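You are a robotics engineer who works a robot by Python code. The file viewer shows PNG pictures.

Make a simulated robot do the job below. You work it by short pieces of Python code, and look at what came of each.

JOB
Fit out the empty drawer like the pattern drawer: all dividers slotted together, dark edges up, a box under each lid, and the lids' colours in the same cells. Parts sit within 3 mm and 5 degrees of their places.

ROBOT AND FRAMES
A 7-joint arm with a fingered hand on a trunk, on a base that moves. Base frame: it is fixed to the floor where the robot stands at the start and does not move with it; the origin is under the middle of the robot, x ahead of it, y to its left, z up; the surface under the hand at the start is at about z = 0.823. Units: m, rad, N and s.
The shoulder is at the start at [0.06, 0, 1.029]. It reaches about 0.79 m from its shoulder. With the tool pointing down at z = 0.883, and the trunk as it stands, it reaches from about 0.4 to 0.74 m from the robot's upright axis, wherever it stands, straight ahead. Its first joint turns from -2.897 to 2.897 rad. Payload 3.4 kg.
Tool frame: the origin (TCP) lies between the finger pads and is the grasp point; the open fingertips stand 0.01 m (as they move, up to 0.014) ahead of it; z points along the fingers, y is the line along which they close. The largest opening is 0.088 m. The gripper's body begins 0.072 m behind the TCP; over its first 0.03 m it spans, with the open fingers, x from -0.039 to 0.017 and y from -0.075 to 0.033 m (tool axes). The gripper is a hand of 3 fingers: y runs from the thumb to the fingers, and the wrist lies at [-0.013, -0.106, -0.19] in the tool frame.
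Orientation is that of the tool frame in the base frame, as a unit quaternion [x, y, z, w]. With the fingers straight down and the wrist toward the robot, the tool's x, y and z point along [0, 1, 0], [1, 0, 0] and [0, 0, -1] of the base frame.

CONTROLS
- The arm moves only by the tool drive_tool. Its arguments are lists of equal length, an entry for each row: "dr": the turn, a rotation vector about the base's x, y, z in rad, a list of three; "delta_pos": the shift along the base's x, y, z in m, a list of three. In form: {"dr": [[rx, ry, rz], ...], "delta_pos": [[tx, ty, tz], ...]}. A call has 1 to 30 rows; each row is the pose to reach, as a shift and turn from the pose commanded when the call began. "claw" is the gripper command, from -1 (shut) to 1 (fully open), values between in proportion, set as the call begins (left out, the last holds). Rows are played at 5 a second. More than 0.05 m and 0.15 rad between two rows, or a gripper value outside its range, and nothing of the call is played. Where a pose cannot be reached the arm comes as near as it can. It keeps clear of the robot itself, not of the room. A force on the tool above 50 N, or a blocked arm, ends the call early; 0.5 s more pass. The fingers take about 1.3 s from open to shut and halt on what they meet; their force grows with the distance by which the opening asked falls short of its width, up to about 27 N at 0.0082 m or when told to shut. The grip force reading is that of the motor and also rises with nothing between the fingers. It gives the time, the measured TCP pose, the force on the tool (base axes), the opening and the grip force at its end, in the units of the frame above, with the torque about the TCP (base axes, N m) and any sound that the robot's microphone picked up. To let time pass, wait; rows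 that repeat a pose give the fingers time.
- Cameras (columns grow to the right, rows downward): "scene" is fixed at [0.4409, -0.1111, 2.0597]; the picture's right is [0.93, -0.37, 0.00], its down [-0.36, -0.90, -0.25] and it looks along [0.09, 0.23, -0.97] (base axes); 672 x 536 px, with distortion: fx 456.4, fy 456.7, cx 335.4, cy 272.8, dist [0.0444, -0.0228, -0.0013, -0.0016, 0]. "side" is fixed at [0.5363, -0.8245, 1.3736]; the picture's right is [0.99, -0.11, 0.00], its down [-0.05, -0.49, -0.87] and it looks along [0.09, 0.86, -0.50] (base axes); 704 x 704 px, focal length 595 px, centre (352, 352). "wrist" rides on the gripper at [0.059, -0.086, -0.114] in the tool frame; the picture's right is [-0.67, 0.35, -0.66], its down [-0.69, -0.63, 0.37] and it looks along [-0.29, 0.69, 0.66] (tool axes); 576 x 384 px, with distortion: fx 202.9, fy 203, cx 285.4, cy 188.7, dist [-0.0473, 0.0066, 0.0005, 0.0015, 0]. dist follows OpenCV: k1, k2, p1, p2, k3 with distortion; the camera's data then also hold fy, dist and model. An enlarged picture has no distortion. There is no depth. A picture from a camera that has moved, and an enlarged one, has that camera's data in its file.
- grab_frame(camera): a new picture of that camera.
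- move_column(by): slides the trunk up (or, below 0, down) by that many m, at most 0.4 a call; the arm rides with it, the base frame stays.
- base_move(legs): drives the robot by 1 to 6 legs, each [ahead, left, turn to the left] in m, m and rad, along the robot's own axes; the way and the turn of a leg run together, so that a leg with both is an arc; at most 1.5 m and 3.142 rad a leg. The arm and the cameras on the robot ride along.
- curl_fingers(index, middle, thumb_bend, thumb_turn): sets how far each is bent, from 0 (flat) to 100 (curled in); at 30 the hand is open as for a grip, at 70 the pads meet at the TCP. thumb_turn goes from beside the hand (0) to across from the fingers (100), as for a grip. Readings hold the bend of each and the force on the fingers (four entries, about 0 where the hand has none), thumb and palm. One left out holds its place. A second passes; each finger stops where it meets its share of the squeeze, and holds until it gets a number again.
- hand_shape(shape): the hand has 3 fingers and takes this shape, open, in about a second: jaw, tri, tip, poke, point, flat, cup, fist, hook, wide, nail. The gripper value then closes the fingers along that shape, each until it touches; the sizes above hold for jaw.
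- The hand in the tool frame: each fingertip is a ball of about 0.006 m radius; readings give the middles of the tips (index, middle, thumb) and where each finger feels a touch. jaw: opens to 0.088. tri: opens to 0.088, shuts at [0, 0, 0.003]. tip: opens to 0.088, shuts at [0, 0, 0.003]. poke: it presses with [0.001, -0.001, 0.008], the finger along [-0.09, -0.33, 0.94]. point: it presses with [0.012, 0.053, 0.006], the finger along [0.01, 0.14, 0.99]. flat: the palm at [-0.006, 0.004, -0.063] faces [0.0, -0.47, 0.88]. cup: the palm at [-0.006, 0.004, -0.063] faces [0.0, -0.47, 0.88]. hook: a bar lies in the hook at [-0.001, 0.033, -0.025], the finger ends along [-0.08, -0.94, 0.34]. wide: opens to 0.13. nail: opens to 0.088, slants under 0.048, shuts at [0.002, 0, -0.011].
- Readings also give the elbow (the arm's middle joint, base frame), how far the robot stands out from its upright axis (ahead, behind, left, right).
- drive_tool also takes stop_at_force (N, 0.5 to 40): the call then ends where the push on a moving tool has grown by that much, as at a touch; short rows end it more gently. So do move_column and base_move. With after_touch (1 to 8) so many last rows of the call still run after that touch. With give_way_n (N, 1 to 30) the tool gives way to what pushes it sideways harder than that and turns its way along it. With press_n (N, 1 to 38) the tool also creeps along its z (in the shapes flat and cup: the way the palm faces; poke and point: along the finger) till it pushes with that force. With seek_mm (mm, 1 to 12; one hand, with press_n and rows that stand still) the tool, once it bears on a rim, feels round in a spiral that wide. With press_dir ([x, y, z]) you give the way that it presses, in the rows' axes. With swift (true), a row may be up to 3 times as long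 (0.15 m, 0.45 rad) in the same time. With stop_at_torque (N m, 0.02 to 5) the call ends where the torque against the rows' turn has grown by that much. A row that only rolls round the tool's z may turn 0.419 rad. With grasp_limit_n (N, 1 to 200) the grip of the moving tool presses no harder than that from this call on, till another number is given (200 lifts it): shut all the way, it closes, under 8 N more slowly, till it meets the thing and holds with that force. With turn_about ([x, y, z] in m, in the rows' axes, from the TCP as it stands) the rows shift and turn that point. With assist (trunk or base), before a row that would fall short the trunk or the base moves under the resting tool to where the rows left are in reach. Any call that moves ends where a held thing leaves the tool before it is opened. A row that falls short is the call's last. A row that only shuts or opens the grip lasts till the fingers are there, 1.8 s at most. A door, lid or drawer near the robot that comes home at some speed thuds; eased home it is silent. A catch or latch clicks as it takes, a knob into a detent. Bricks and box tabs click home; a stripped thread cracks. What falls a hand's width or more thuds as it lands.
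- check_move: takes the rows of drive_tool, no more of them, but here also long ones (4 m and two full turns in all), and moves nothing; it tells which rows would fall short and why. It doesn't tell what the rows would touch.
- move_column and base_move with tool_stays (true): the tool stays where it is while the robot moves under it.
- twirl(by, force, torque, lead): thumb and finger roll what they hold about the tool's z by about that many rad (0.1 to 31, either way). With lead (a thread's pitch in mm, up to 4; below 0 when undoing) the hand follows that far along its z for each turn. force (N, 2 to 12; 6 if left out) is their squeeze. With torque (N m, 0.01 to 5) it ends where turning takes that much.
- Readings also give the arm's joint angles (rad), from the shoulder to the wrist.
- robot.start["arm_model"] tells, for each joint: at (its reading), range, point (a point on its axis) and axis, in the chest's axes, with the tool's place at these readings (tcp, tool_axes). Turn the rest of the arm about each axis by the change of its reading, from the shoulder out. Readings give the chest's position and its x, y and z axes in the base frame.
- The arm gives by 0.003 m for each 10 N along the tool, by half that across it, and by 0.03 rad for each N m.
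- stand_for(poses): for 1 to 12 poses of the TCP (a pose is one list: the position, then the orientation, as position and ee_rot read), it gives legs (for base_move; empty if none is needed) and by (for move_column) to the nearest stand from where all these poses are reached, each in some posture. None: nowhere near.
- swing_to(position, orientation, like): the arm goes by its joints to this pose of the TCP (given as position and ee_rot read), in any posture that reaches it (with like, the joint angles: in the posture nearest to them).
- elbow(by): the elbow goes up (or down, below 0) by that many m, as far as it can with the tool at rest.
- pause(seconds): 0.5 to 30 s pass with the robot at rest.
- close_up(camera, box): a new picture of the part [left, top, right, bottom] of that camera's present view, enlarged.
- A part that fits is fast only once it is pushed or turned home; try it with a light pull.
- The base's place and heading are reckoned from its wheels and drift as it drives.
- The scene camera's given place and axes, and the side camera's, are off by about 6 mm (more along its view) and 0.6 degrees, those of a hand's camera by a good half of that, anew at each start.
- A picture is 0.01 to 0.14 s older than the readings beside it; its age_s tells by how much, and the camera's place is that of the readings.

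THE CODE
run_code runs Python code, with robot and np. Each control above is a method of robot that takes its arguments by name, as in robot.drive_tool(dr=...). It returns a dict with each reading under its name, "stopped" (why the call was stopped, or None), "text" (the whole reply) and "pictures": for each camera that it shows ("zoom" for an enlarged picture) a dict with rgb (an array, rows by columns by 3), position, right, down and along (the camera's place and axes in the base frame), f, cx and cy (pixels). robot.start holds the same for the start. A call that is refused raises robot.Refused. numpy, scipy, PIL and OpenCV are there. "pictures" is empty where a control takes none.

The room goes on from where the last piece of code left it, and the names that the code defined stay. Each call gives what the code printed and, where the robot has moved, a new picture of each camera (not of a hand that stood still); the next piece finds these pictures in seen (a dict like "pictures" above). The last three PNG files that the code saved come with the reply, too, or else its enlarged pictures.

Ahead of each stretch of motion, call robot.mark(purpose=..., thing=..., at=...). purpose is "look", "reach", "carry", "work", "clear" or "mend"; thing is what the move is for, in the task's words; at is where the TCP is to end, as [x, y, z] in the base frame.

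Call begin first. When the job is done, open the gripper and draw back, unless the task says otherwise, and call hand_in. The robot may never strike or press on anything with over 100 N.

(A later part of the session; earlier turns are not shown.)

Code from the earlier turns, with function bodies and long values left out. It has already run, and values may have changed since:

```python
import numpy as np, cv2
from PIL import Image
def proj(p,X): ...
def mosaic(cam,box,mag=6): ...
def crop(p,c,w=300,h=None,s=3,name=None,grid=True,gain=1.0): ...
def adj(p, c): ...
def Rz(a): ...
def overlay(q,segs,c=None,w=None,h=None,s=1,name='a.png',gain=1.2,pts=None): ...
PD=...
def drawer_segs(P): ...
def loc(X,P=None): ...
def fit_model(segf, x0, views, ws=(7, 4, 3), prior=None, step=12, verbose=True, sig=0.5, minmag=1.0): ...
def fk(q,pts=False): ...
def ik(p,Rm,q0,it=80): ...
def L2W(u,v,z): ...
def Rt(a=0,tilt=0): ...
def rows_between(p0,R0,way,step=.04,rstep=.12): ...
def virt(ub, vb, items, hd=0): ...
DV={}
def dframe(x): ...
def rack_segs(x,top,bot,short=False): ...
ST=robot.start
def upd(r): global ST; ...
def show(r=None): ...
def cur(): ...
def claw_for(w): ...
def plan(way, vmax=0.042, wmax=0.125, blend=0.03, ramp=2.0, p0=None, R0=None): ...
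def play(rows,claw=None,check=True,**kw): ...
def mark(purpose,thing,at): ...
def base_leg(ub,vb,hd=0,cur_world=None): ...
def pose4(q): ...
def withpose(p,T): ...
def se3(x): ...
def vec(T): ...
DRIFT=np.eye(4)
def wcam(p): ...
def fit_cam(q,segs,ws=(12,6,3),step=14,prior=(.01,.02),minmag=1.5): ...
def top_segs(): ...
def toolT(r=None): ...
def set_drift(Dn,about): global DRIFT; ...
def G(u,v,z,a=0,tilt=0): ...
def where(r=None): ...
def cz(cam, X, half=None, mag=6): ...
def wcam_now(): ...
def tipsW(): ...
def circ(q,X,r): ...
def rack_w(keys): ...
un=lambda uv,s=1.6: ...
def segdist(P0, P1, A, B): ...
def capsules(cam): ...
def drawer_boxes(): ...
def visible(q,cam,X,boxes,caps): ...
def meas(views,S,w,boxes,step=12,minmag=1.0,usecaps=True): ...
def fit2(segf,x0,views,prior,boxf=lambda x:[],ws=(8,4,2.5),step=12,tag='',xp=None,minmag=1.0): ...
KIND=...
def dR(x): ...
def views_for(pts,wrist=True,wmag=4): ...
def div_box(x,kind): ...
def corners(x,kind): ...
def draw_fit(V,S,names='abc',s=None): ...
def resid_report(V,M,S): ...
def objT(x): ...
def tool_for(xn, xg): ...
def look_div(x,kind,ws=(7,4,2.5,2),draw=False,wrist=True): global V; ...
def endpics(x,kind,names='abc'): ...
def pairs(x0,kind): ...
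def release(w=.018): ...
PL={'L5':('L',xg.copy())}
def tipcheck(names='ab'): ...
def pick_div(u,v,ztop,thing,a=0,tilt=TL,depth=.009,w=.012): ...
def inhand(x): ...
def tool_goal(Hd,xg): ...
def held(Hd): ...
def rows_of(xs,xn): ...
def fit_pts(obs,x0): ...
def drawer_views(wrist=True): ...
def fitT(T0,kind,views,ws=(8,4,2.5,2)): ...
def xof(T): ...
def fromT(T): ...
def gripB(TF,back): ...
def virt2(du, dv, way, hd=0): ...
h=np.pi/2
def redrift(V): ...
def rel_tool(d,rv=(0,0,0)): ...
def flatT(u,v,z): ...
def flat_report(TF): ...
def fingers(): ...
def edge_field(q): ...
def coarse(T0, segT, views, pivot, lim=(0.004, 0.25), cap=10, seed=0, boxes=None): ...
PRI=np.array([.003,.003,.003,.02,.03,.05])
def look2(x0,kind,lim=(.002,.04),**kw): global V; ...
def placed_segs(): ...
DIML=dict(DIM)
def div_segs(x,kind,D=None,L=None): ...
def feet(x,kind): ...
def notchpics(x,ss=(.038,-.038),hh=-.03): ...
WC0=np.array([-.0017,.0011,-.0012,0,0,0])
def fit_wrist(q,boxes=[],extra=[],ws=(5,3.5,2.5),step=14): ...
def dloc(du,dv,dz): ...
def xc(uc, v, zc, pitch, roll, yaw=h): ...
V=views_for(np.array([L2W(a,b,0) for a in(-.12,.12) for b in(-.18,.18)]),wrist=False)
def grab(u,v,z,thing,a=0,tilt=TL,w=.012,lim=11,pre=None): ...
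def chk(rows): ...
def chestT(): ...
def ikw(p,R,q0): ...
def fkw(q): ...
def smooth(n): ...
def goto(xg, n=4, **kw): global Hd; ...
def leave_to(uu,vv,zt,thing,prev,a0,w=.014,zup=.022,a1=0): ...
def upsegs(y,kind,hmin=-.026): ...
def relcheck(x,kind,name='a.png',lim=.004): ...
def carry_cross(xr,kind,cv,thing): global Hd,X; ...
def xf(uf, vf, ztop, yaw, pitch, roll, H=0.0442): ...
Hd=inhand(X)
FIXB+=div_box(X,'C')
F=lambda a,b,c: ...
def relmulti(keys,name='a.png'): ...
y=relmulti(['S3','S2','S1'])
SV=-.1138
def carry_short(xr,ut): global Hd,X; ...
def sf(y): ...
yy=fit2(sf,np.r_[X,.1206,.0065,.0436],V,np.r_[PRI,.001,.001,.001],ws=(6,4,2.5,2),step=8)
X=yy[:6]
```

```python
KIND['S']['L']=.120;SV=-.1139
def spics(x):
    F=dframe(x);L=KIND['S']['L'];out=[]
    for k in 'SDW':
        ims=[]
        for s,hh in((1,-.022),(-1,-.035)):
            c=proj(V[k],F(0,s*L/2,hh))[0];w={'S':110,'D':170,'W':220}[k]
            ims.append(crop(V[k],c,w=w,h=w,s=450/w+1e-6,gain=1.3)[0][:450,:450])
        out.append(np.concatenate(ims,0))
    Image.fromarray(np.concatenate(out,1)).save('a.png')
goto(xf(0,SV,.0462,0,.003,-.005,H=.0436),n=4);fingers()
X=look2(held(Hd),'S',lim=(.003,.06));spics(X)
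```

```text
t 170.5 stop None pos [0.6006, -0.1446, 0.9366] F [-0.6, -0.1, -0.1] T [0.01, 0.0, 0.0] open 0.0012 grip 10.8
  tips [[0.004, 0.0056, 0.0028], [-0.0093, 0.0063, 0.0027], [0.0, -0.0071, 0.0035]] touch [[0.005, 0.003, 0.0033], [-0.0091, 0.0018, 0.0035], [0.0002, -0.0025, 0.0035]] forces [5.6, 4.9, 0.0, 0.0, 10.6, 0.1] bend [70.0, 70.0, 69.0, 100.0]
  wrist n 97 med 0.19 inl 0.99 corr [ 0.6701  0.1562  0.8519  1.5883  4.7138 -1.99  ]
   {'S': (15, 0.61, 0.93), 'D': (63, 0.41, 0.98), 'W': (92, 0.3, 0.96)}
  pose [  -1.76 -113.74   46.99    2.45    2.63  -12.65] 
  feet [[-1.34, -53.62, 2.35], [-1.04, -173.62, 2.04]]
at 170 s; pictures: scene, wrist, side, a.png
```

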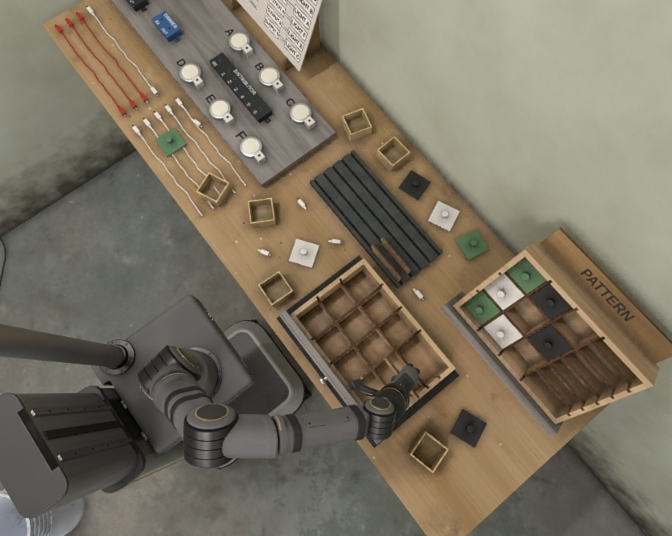

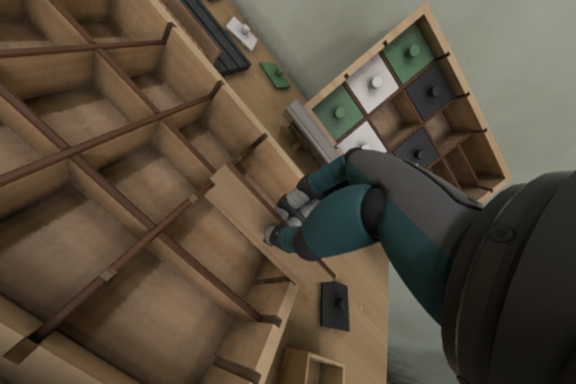

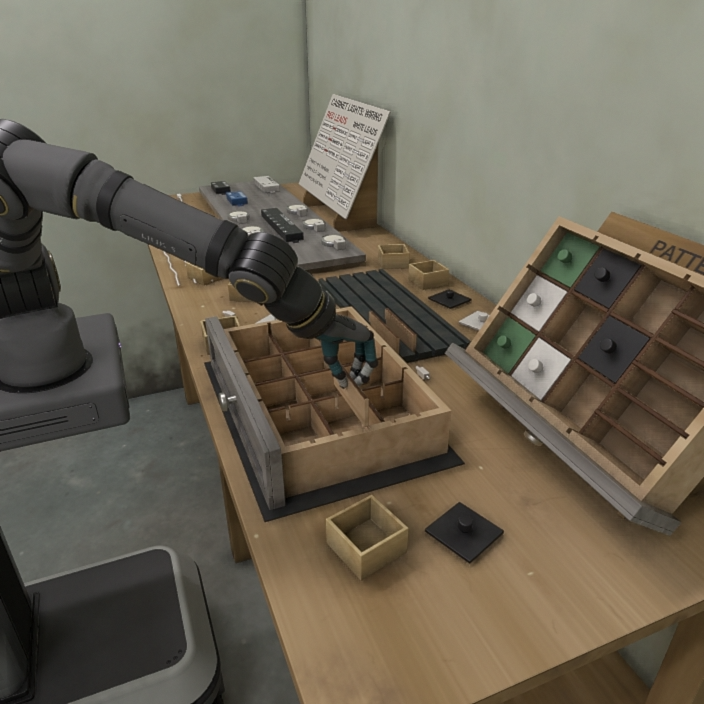

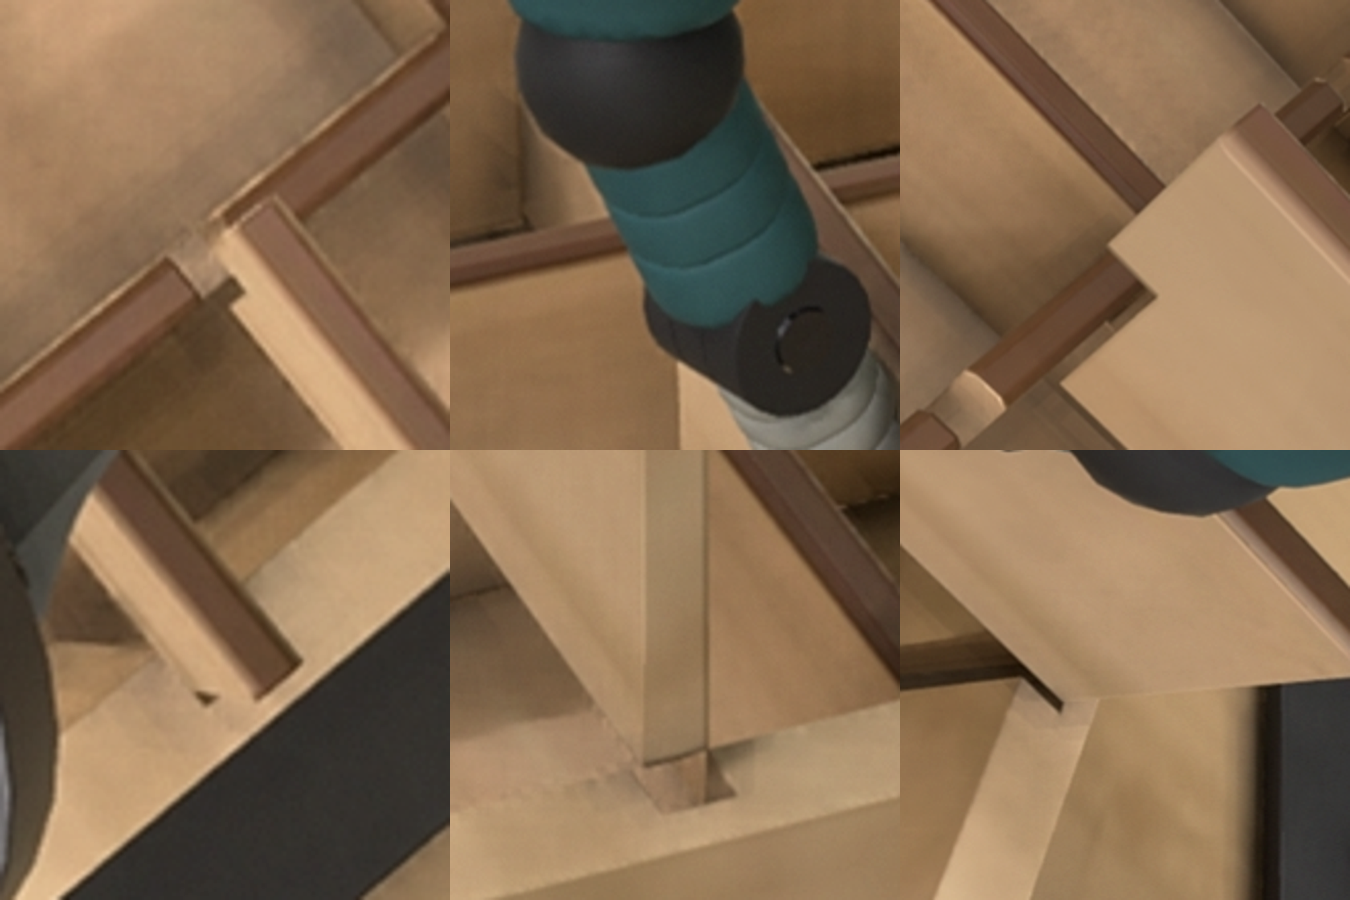

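```python
Hd=inhand(X)
r=play([dloc(.0011,-.0001,-.0003),dloc(.0012,-.0002,-.002),dloc(.0012,-.0002,-.0045),dloc(.0012,-.0002,-.007)]);show();fingers()
X=look2(held(Hd),'S',lim=(.003,.08));spics(X)
```

```text
t 171.8 stop None pos [0.6018, -0.1451, 0.9285] F [0.6, 0.1, -0.4] T [-0.01, 0.02, 0.01] open 0.001 grip 10.4
  tips [[0.004, 0.0056, 0.0028], [-0.0086, 0.0051, 0.003], [0.0013, -0.0079, 0.003]] touch [[0.0057, 0.003, 0.003], [-0.0094, 0.0027, 0.0032], [0.0001, -0.0036, 0.003]] forces [5.5, 5.0, 0.0, 0.1, 10.4, 0.1] bend [70.0, 70.0, 69.0, 100.0]
  wrist n 96 med 0.19 inl 0.98 corr [ 0.3059  0.0409  0.2604  0.327   1.7547 -0.4441]
   {'S': (20, 1.02, 0.45), 'D': (34, 0.8, 0.56), 'W': (93, 0.15, 0.98)}
  pose [   0.55 -113.67   39.42  -18.79   -9.29  -13.78] 
  feet [[2.29, -54.11, -5.93], [0.03, -174.08, -4.82]]
at 172 s; pictures: scene, wrist, side, a.png
```

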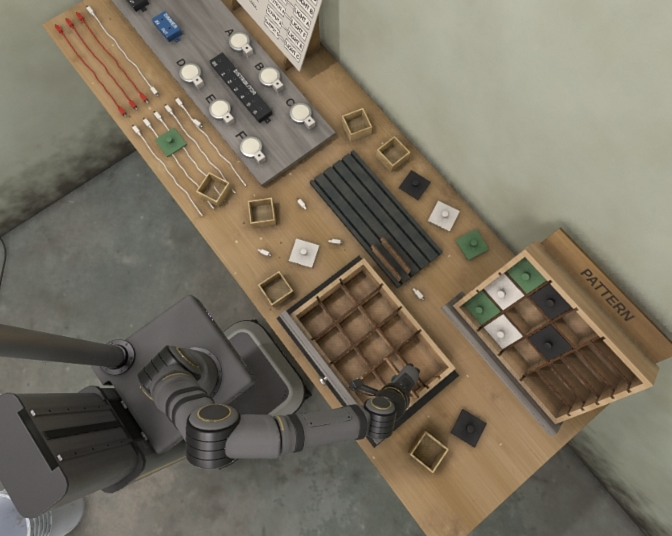

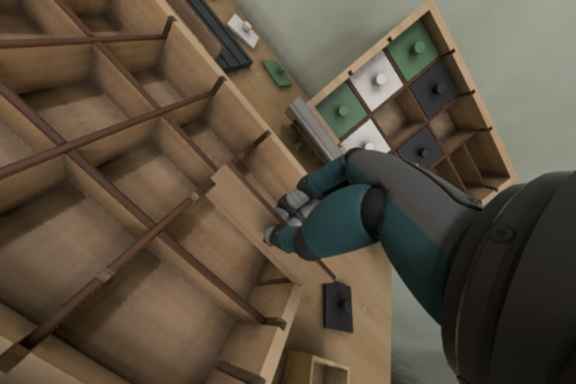

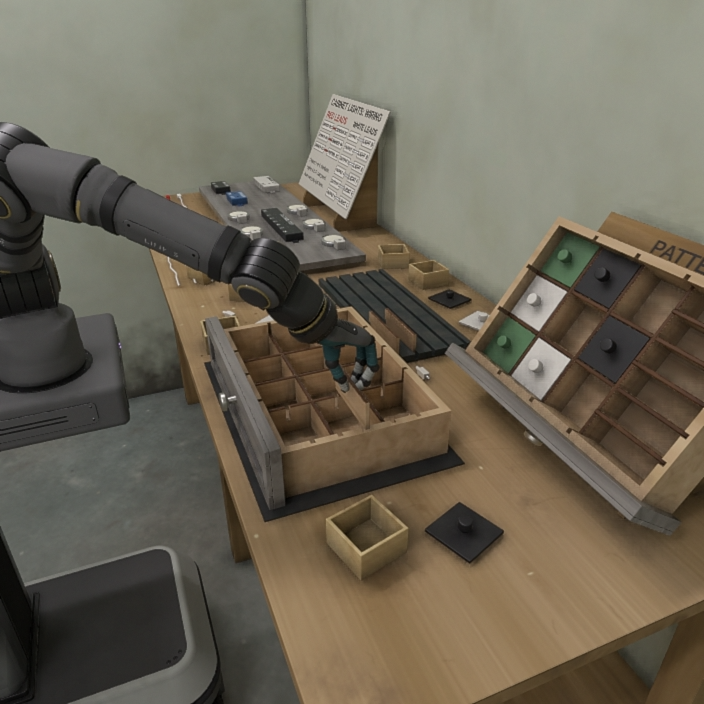

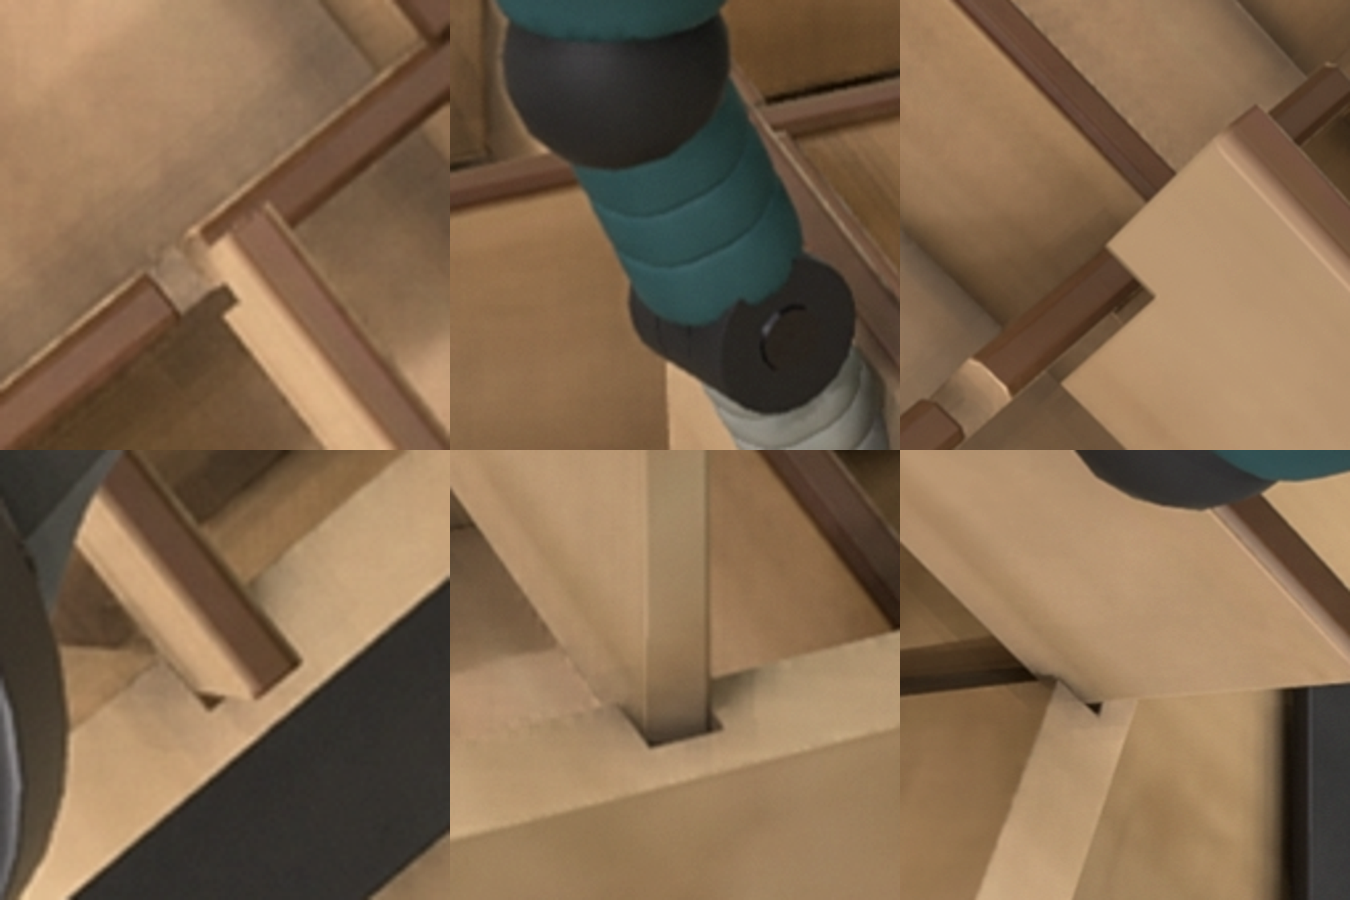

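```python
goto([0,SV+.0002,.0040,-.002,0,0],n=6);fingers()
X=look2(held(Hd),'S',lim=(.003,.05));spics(X)
```

```text
t 173.6 stop None pos [0.6017, -0.1454, 0.893] F [0.7, 1.0, 0.8] T [0.03, -0.01, 0.01] open 0.0007 grip 11.1
  tips [[0.004, 0.0056, 0.0028], [-0.0086, 0.0051, 0.003], [0.0013, -0.0079, 0.003]] touch [[0.005, 0.0029, 0.0021], [-0.0092, 0.0018, 0.0031], [-0.0002, -0.0042, 0.003]] forces [5.3, 5.6, 0.1, 0.1, 10.5, 0.1] bend [70.0, 70.0, 69.0, 100.0]
  wrist n 72 med 0.16 inl 0.92 corr [  0.9239   4.4963   1.0799 -14.3987   5.6526 -13.5653]
   {'S': (15, 0.45, 0.93), 'D': (15, 0.4, 0.87), 'W': (79, 0.23, 0.82)}
  pose [  -0.99 -112.22    5.56   12.26   17.85   -6.89] 
  feet [[-1.42, -51.43, -38.16], [0.05, -171.41, -40.3]]
at 174 s; pictures: scene, wrist, side, a.png
```

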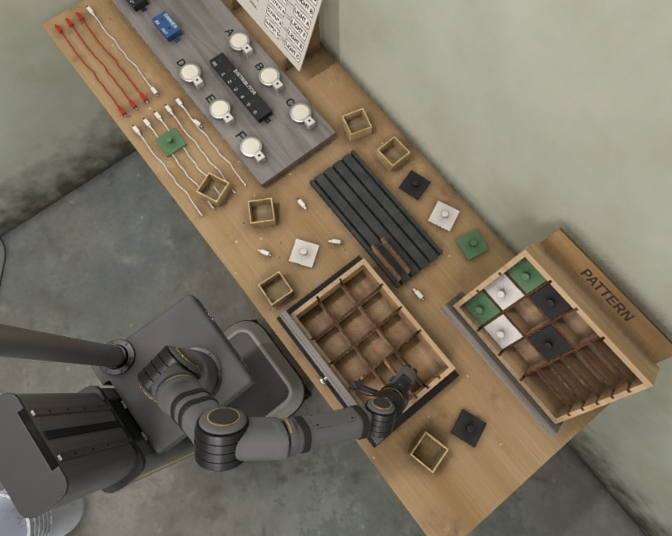

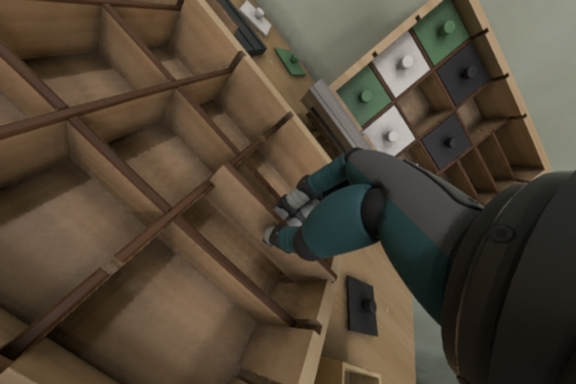

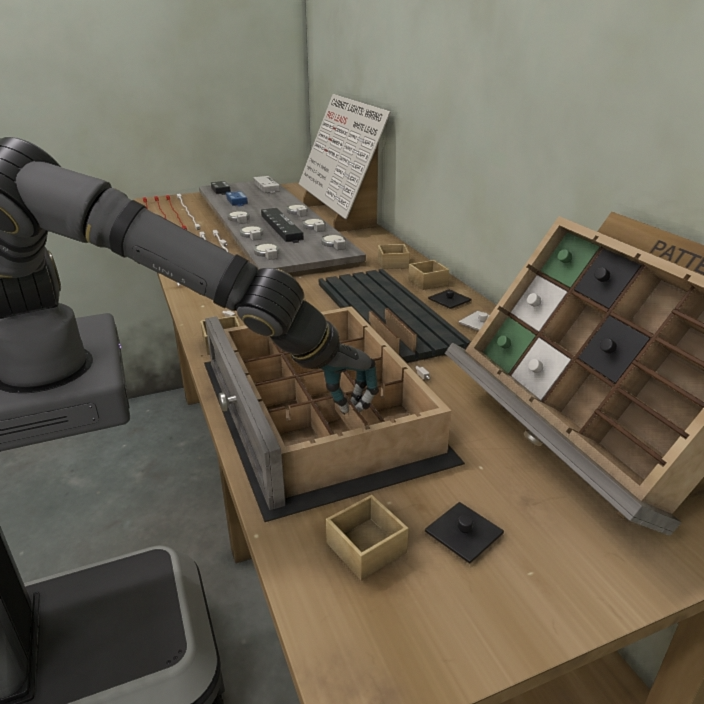

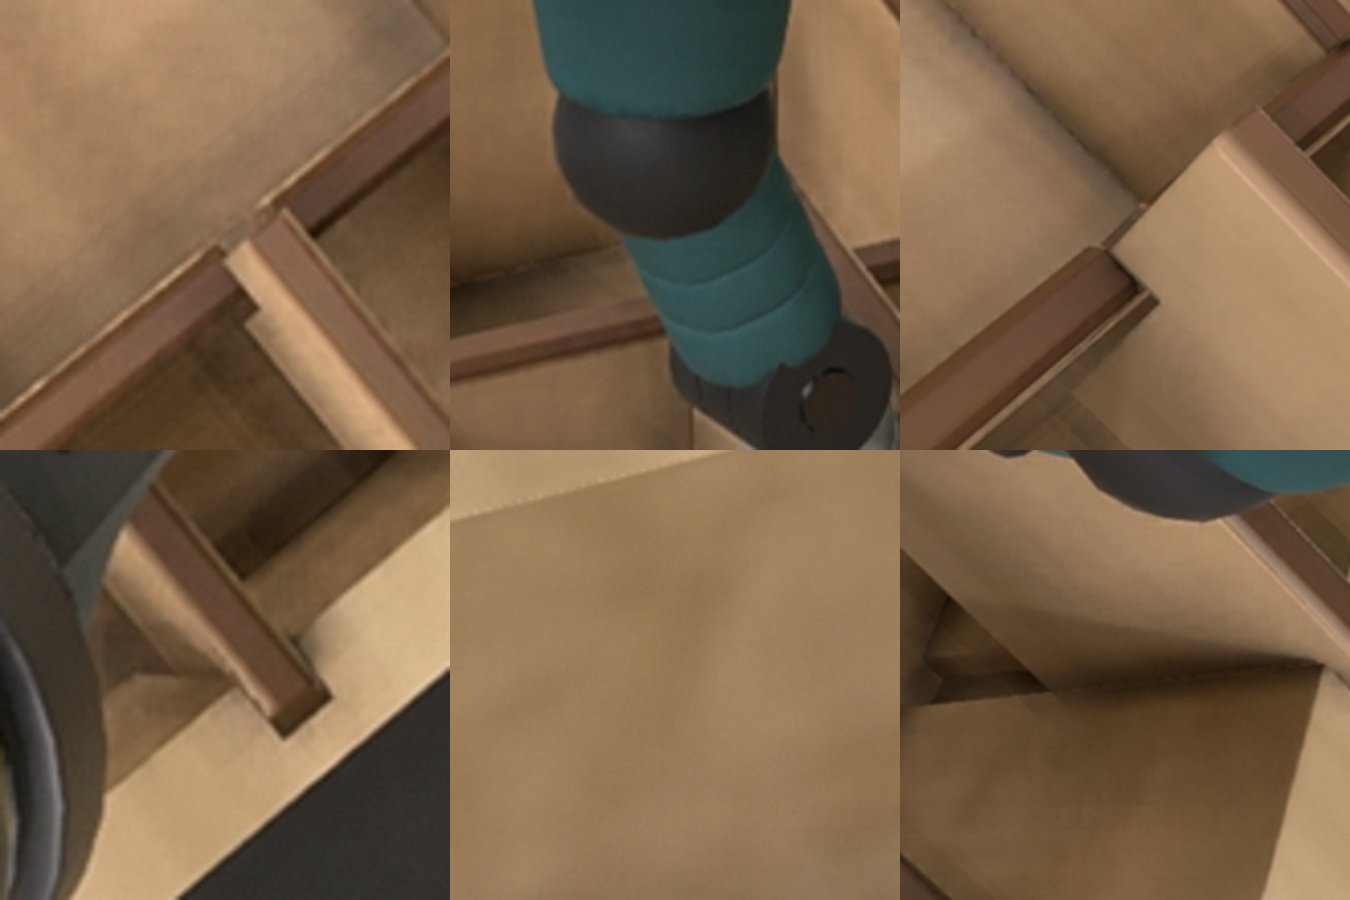

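```python
PL['L4']=('L',np.array([-.03795,.00017,-.0212,0,0,0]));PL['L5']=('L',np.array([.038,.0001,-.0212,0,0,0]));PL['C3']=('C',np.array([.0001,.096,-.021,h,0,0]));PL['C2']=('N',np.array([.0003,-.0559,-.0208,-h,0,0]))
def look3(x0,kind,lim=(.002,.04),segf=None,boxf=None,pts=None):
    global V
    V=views_for(corners(x0,kind) if pts is None else pts,wrist=False)
    V['W']=fit_wrist(wcam(mosaic('wrist',[0,0,400,384],mag=4)),div_box(x0,kind),extra=placed_segs())
    T1=coarse(objT(x0),lambda T:div_segs(xof(T),kind),V,(DRIFT@toolT())[:3,3],lim=lim,cap=6)
    x=fit2(lambda y:div_segs(y,kind),xof(T1),V,PRI,ws=(4,2.5,2),step=8)
    F=dframe(x);print('  pose',np.round(x*1000,2),'\n  feet',np.round(feet(x,kind),2).tolist(),'hook',np.round(loc(F(0,.057,-.022))*1000,2));return x
X=look3(held(Hd),'S',lim=(.002,.04));draw_fit(V,fit2.S)
```

```text
  wrist n 257 med 0.26 inl 0.95 corr [ 0.1658  0.0943  0.1263 -0.1173  1.0918 -0.0575]
   {'S': (27, 0.55, 0.93), 'D': (30, 0.13, 0.87), 'W': (119, 0.16, 1.0)}
  pose [  -0.08 -113.77    3.42    1.2   -25.56    4.62] 
  feet [[-0.35, -54.94, -42.89], [-0.21, -174.9, -39.83]] hook [ -0.24 -57.35 -20.02]
at 174 s; pictures: a.png, b.png, c.png
```

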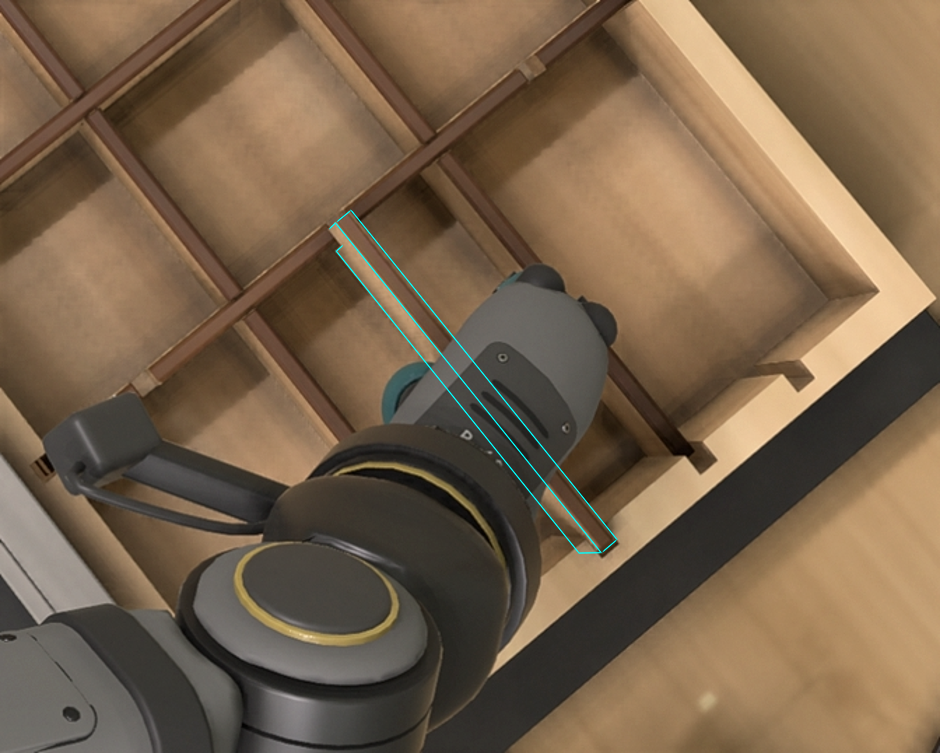

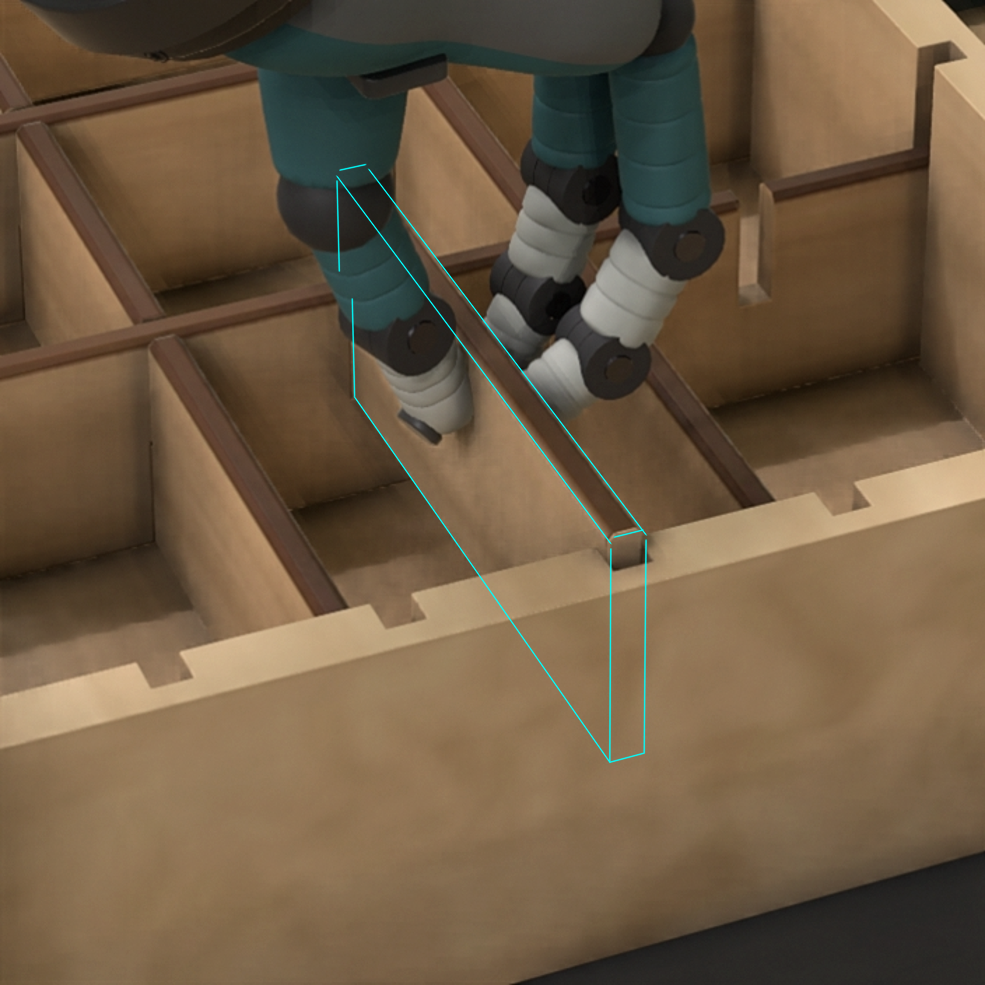

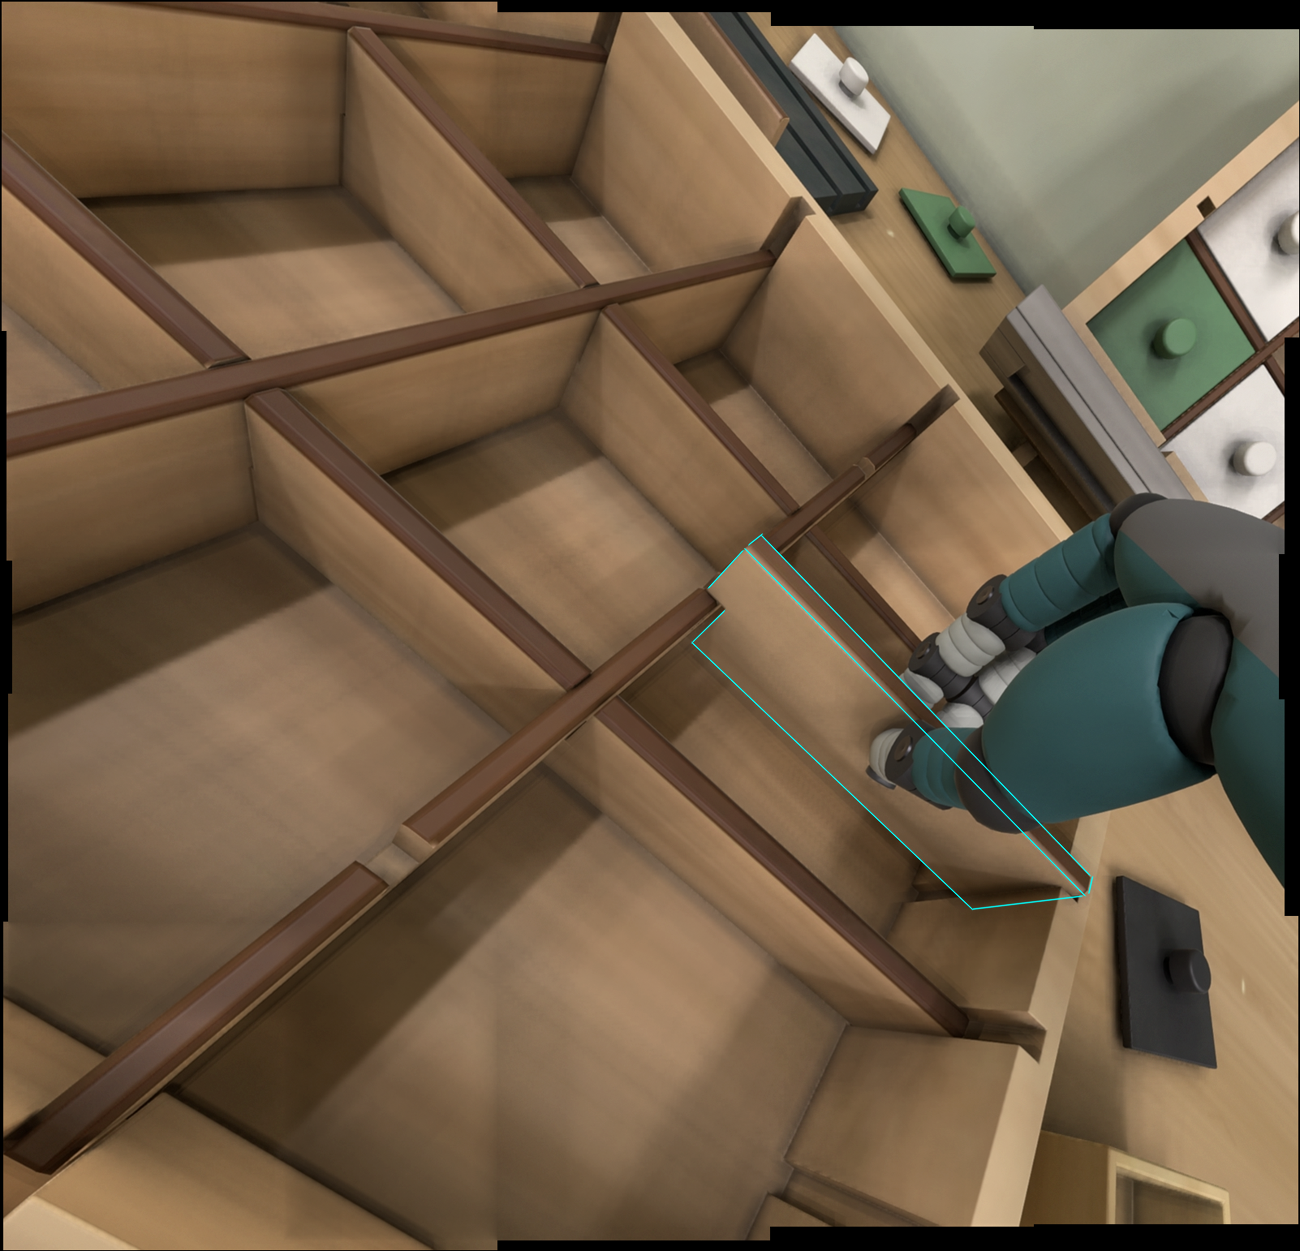

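```python
def fitplaced(k,extra=[]):
    global FIXB
    kind,x=PL[k];FB=FIXB;FIXB=[b for kk,(kd,xx) in PL.items() if kk!=k for b in div_box(xx,kd)]+extra
    try: x2=fit2(lambda y:div_segs(y,kind),x,V,PRI,ws=(3,2.5,2),step=8)
    finally: FIXB=FB
    print(k,np.round(x2*1000,2));return x2
xn=fitplaced('C2',div_box(X,'S'))
def hookpics(x):
    F=dframe(x);ims=[]
    for k,w in(('S',60),('W',100)):
        c=proj(V[k],F(0,.057,-.022))[0];ims.append(crop(V[k],c,w=w,h=w,s=600/w+1e-6,gain=1.4)[0][:600,:600])
    Image.fromarray(np.concatenate(ims,1)).save('a.png')
hookpics(X)
```

```text
{'S': (48, 0.1, 1.0), 'D': (108, 0.48, 0.84), 'W': (267, 0.32, 0.97)}
C2 [    0.86   -55.7    -20.92 -1570.6     -0.43     8.35]
at 174 s; pictures: a.png
```

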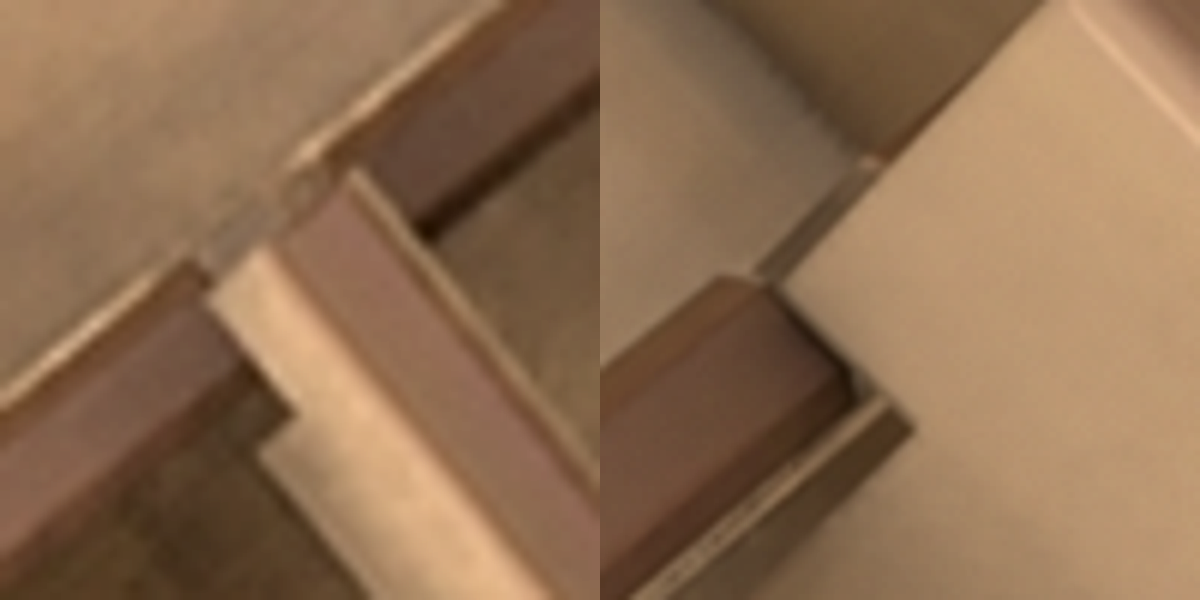

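```python
Hd=inhand(X)
def sx(du,dv,dz,dp=0,dy=0): return X+np.array([du,dv,dz,dy,dp,0])
xs=[sx(.0005,.0003,0,.004),sx(.0006,.0004,-.001,.01),sx(.0006,.0004,-.0025,.016),sx(.0006,.0004,-.0045,.02),sx(.0006,.0004,-.0065,.02)]
r=play(rows_of(np.array(xs),X),stop_at_force=4);show();fingers()
X=look3(held(Hd),'S',lim=(.002,.07));hookpics(X)
```

```text
t 175.2 stop None pos [0.6033, -0.1439, 0.8887] F [1.0, -2.7, 2.0] T [-0.01, 0.03, 0.0] open 0.0007 grip 11.2
  tips [[0.004, 0.0056, 0.0028], [-0.0086, 0.0051, 0.003], [-0.0001, -0.0082, 0.0028]] touch [[0.0055, 0.0028, 0.0026], [-0.0088, 0.0008, 0.0027], [-0.0003, -0.0038, 0.0032]] forces [5.8, 5.0, 0.1, 0.0, 10.8, 0.0] bend [70.0, 70.0, 69.0, 100.0]
  wrist n 241 med 0.31 inl 0.96 corr [-0.0914  0.4983  0.1899 -1.3214  0.1123 -1.3309]
   {'S': (24, 0.46, 0.83), 'D': (25, 0.24, 0.96), 'W': (121, 0.13, 0.98)}
  pose [  -0.21 -114.58   -1.25  -13.21   53.96  -13.08] 
  feet [[1.19, -52.27, -42.74], [-0.39, -172.08, -49.22]] hook [  0.84 -56.49 -20.14]
at 175 s; pictures: scene, wrist, side, a.png
```

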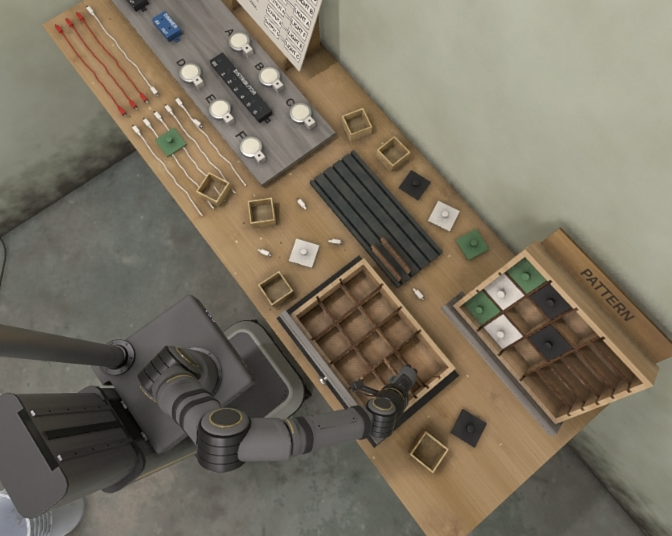

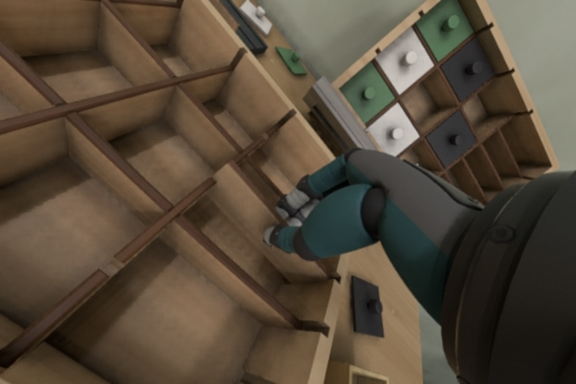

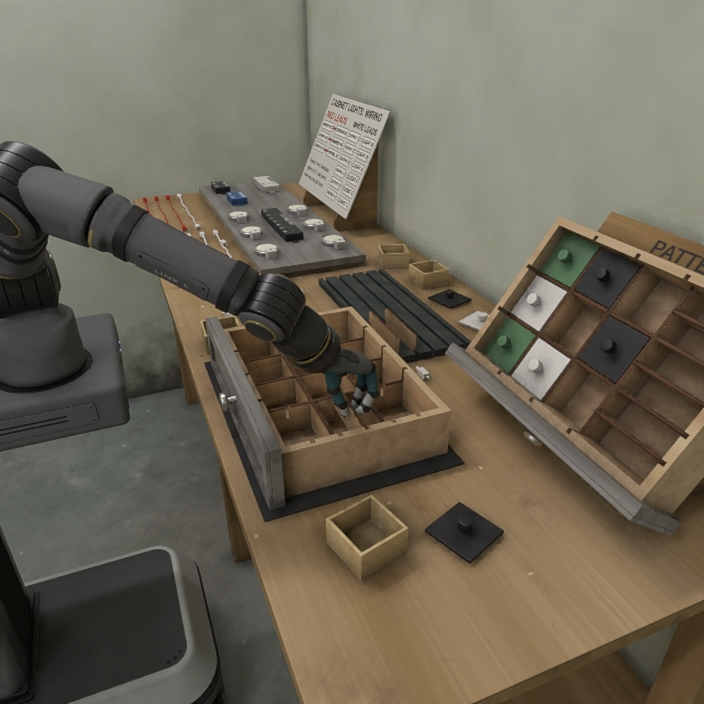

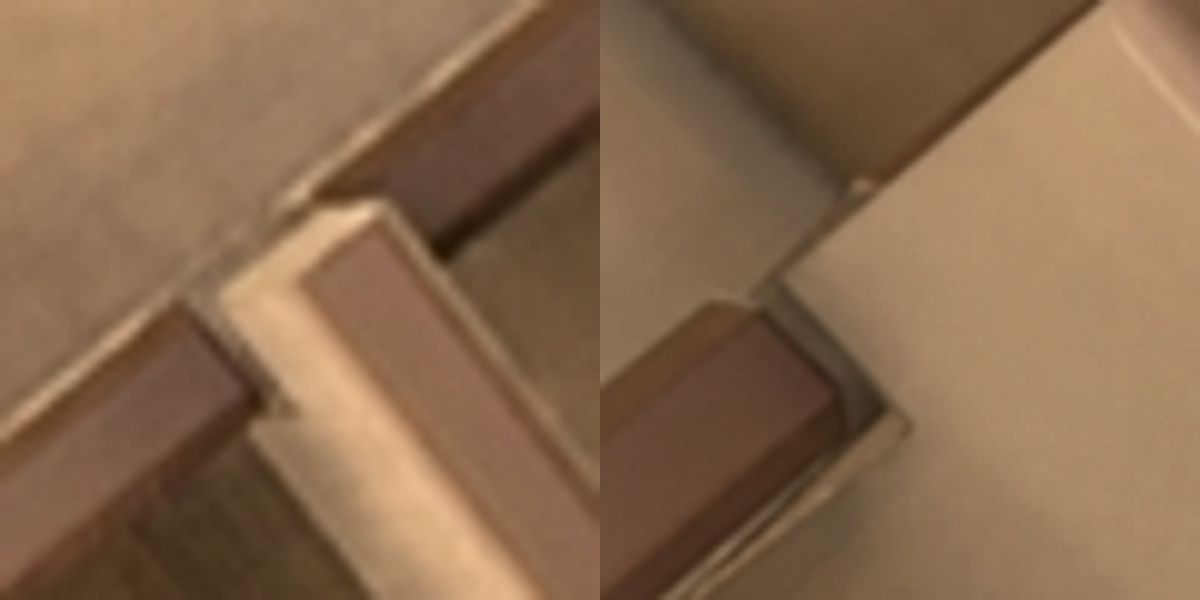

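```python
Hd=inhand(X)
mark('mend','short divider',cur()[0])
xs=[sx(-.0002,-.0005,.0018,-.003),sx(-.0004,-.0005,.0025,-.012),sx(-.0004,0,.0025,-.03),sx(-.0004,.0004,.0015,-.048),sx(-.0004,.0004,-.0005,-.052)]
r=play(rows_of(np.array(xs),X),stop_at_force=4);show();fingers()
X=look3(held(Hd),'S',lim=(.002,.07));hookpics(X)
```

```text
t 176.6 stop None pos [0.6013, -0.1434, 0.8867] F [0.9, 0.1, -0.9] T [0.01, 0.02, 0.04] open 0.0007 grip 10.5
  tips [[0.004, 0.0056, 0.0028], [-0.0086, 0.0051, 0.003], [-0.0001, -0.0082, 0.0028]] touch [[0.0053, 0.0037, 0.0034], [-0.0087, 0.0025, 0.0032], [-0.0002, -0.0036, 0.003]] forces [5.6, 5.5, 0.0, 0.0, 10.1, 0.0] bend [70.0, 70.0, 69.0, 100.0]
  wrist n 230 med 0.3 inl 0.92 corr [-0.0249  0.1213  0.0473 -0.2306  0.0291 -0.2314]
   {'S': (28, 0.28, 1.0), 'D': (22, 0.15, 0.95), 'W': (116, 0.15, 0.94)}
  pose [   0.45 -112.72   -3.77    0.25  -35.92    9.46] 
  feet [[0.01, -54.37, -50.7], [0.04, -174.29, -46.39]] hook [  0.23 -56.55 -27.8 ]
at 177 s; pictures: scene, wrist, side, a.png
```

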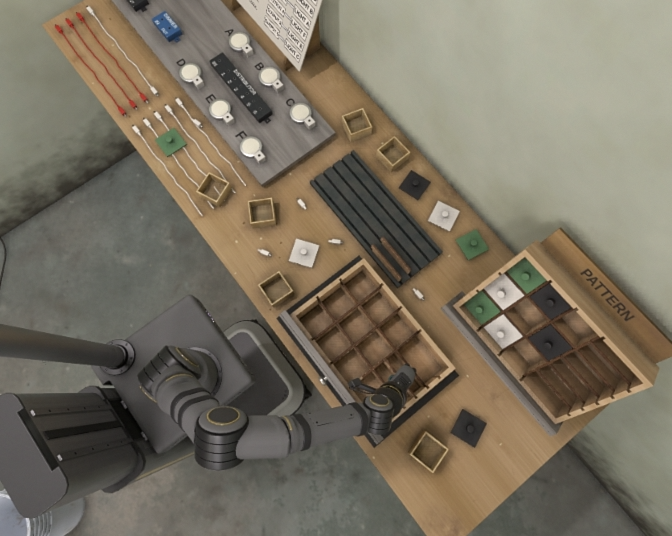

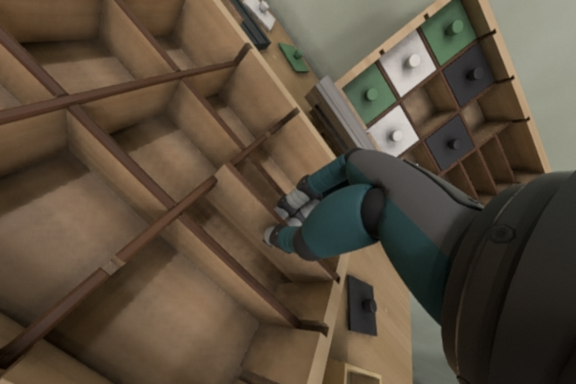

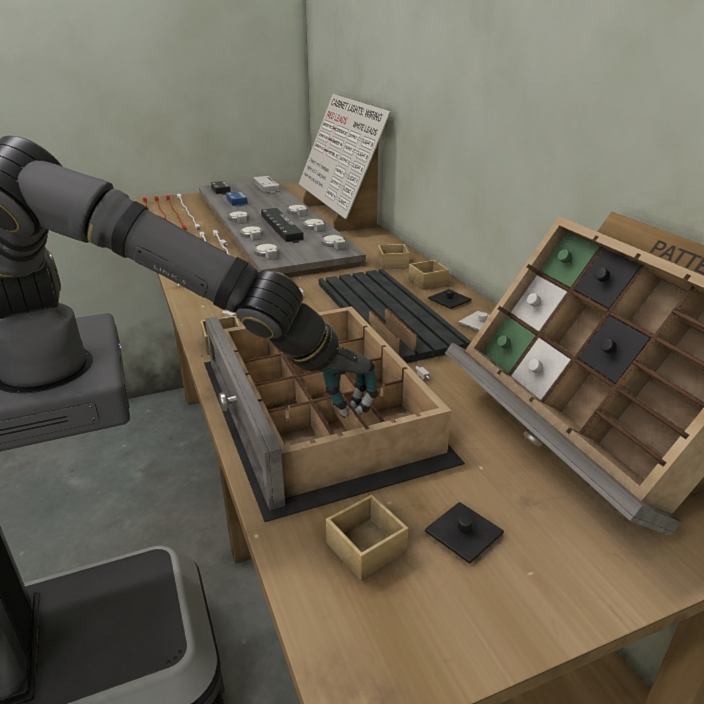

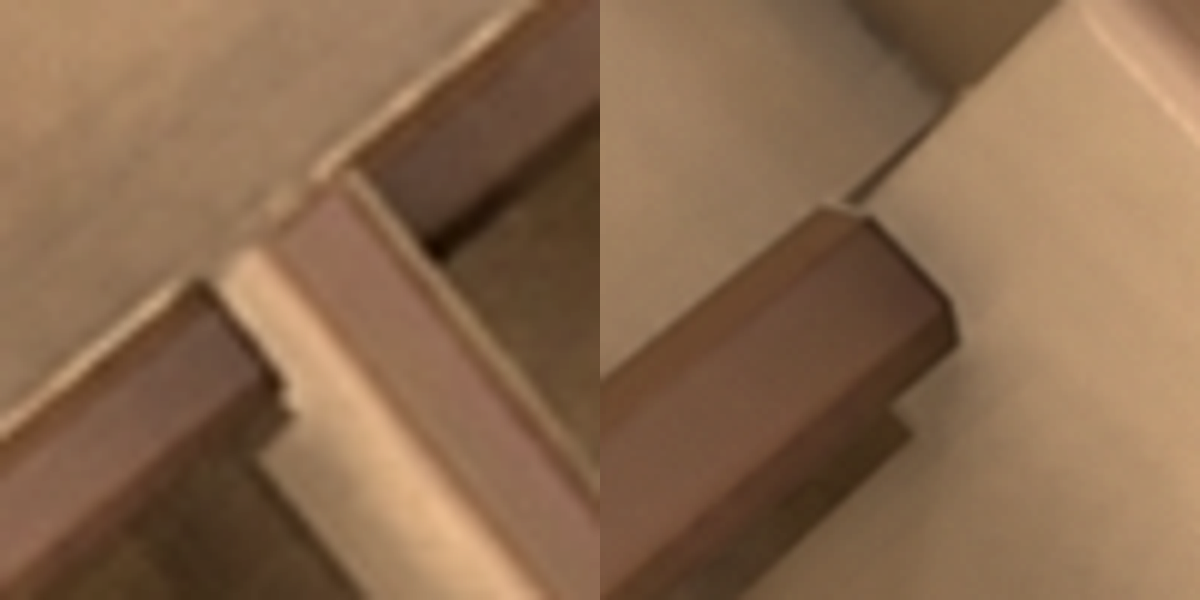

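```python
Hd=inhand(X)
mark('carry','short divider',cur()[0]+[0,0,-.018])
xs=[[.0002,-.1131,z,0,p,X[5]] for z,p in((-.006,-.022),(-.011,-.01),(-.016,-.004),(-.020,-.002),(-.0222,-.002))]
r=play(rows_of(np.array(xs),X),stop_at_force=5);show();fingers()
X=look3(held(Hd),'S',lim=(.002,.04));spics(X)
```

```text
t 178.0 stop None pos [0.6014, -0.144, 0.8687] F [1.0, -0.4, 1.7] T [0.01, 0.01, 0.04] open 0.0006 grip 10.8
  tips [[0.004, 0.0056, 0.0028], [-0.0086, 0.0051, 0.003], [-0.0001, -0.0082, 0.0028]] touch [[0.005, 0.0028, 0.0031], [-0.0094, 0.0011, 0.0031], [0.0, -0.0039, 0.0035]] forces [5.4, 5.1, 0.0, 0.0, 10.5, 0.0] bend [70.0, 70.0, 70.0, 100.0]
  wrist n 183 med 0.24 inl 0.96 corr [ 0.3119 -0.443   0.1537  2.0313  2.005   0.8982]
   {'S': (25, 0.47, 0.64), 'D': (2, 0.28, 1.0), 'W': (95, 0.41, 0.82)}
  pose [   0.16 -113.39  -22.14   -0.33   15.37    4.76] 
  feet [[-0.03, -52.71, -66.01], [-0.07, -172.7, -67.85]] hook [  0.07 -56.06 -43.26]
at 178 s; pictures: scene, wrist, side, a.png
```

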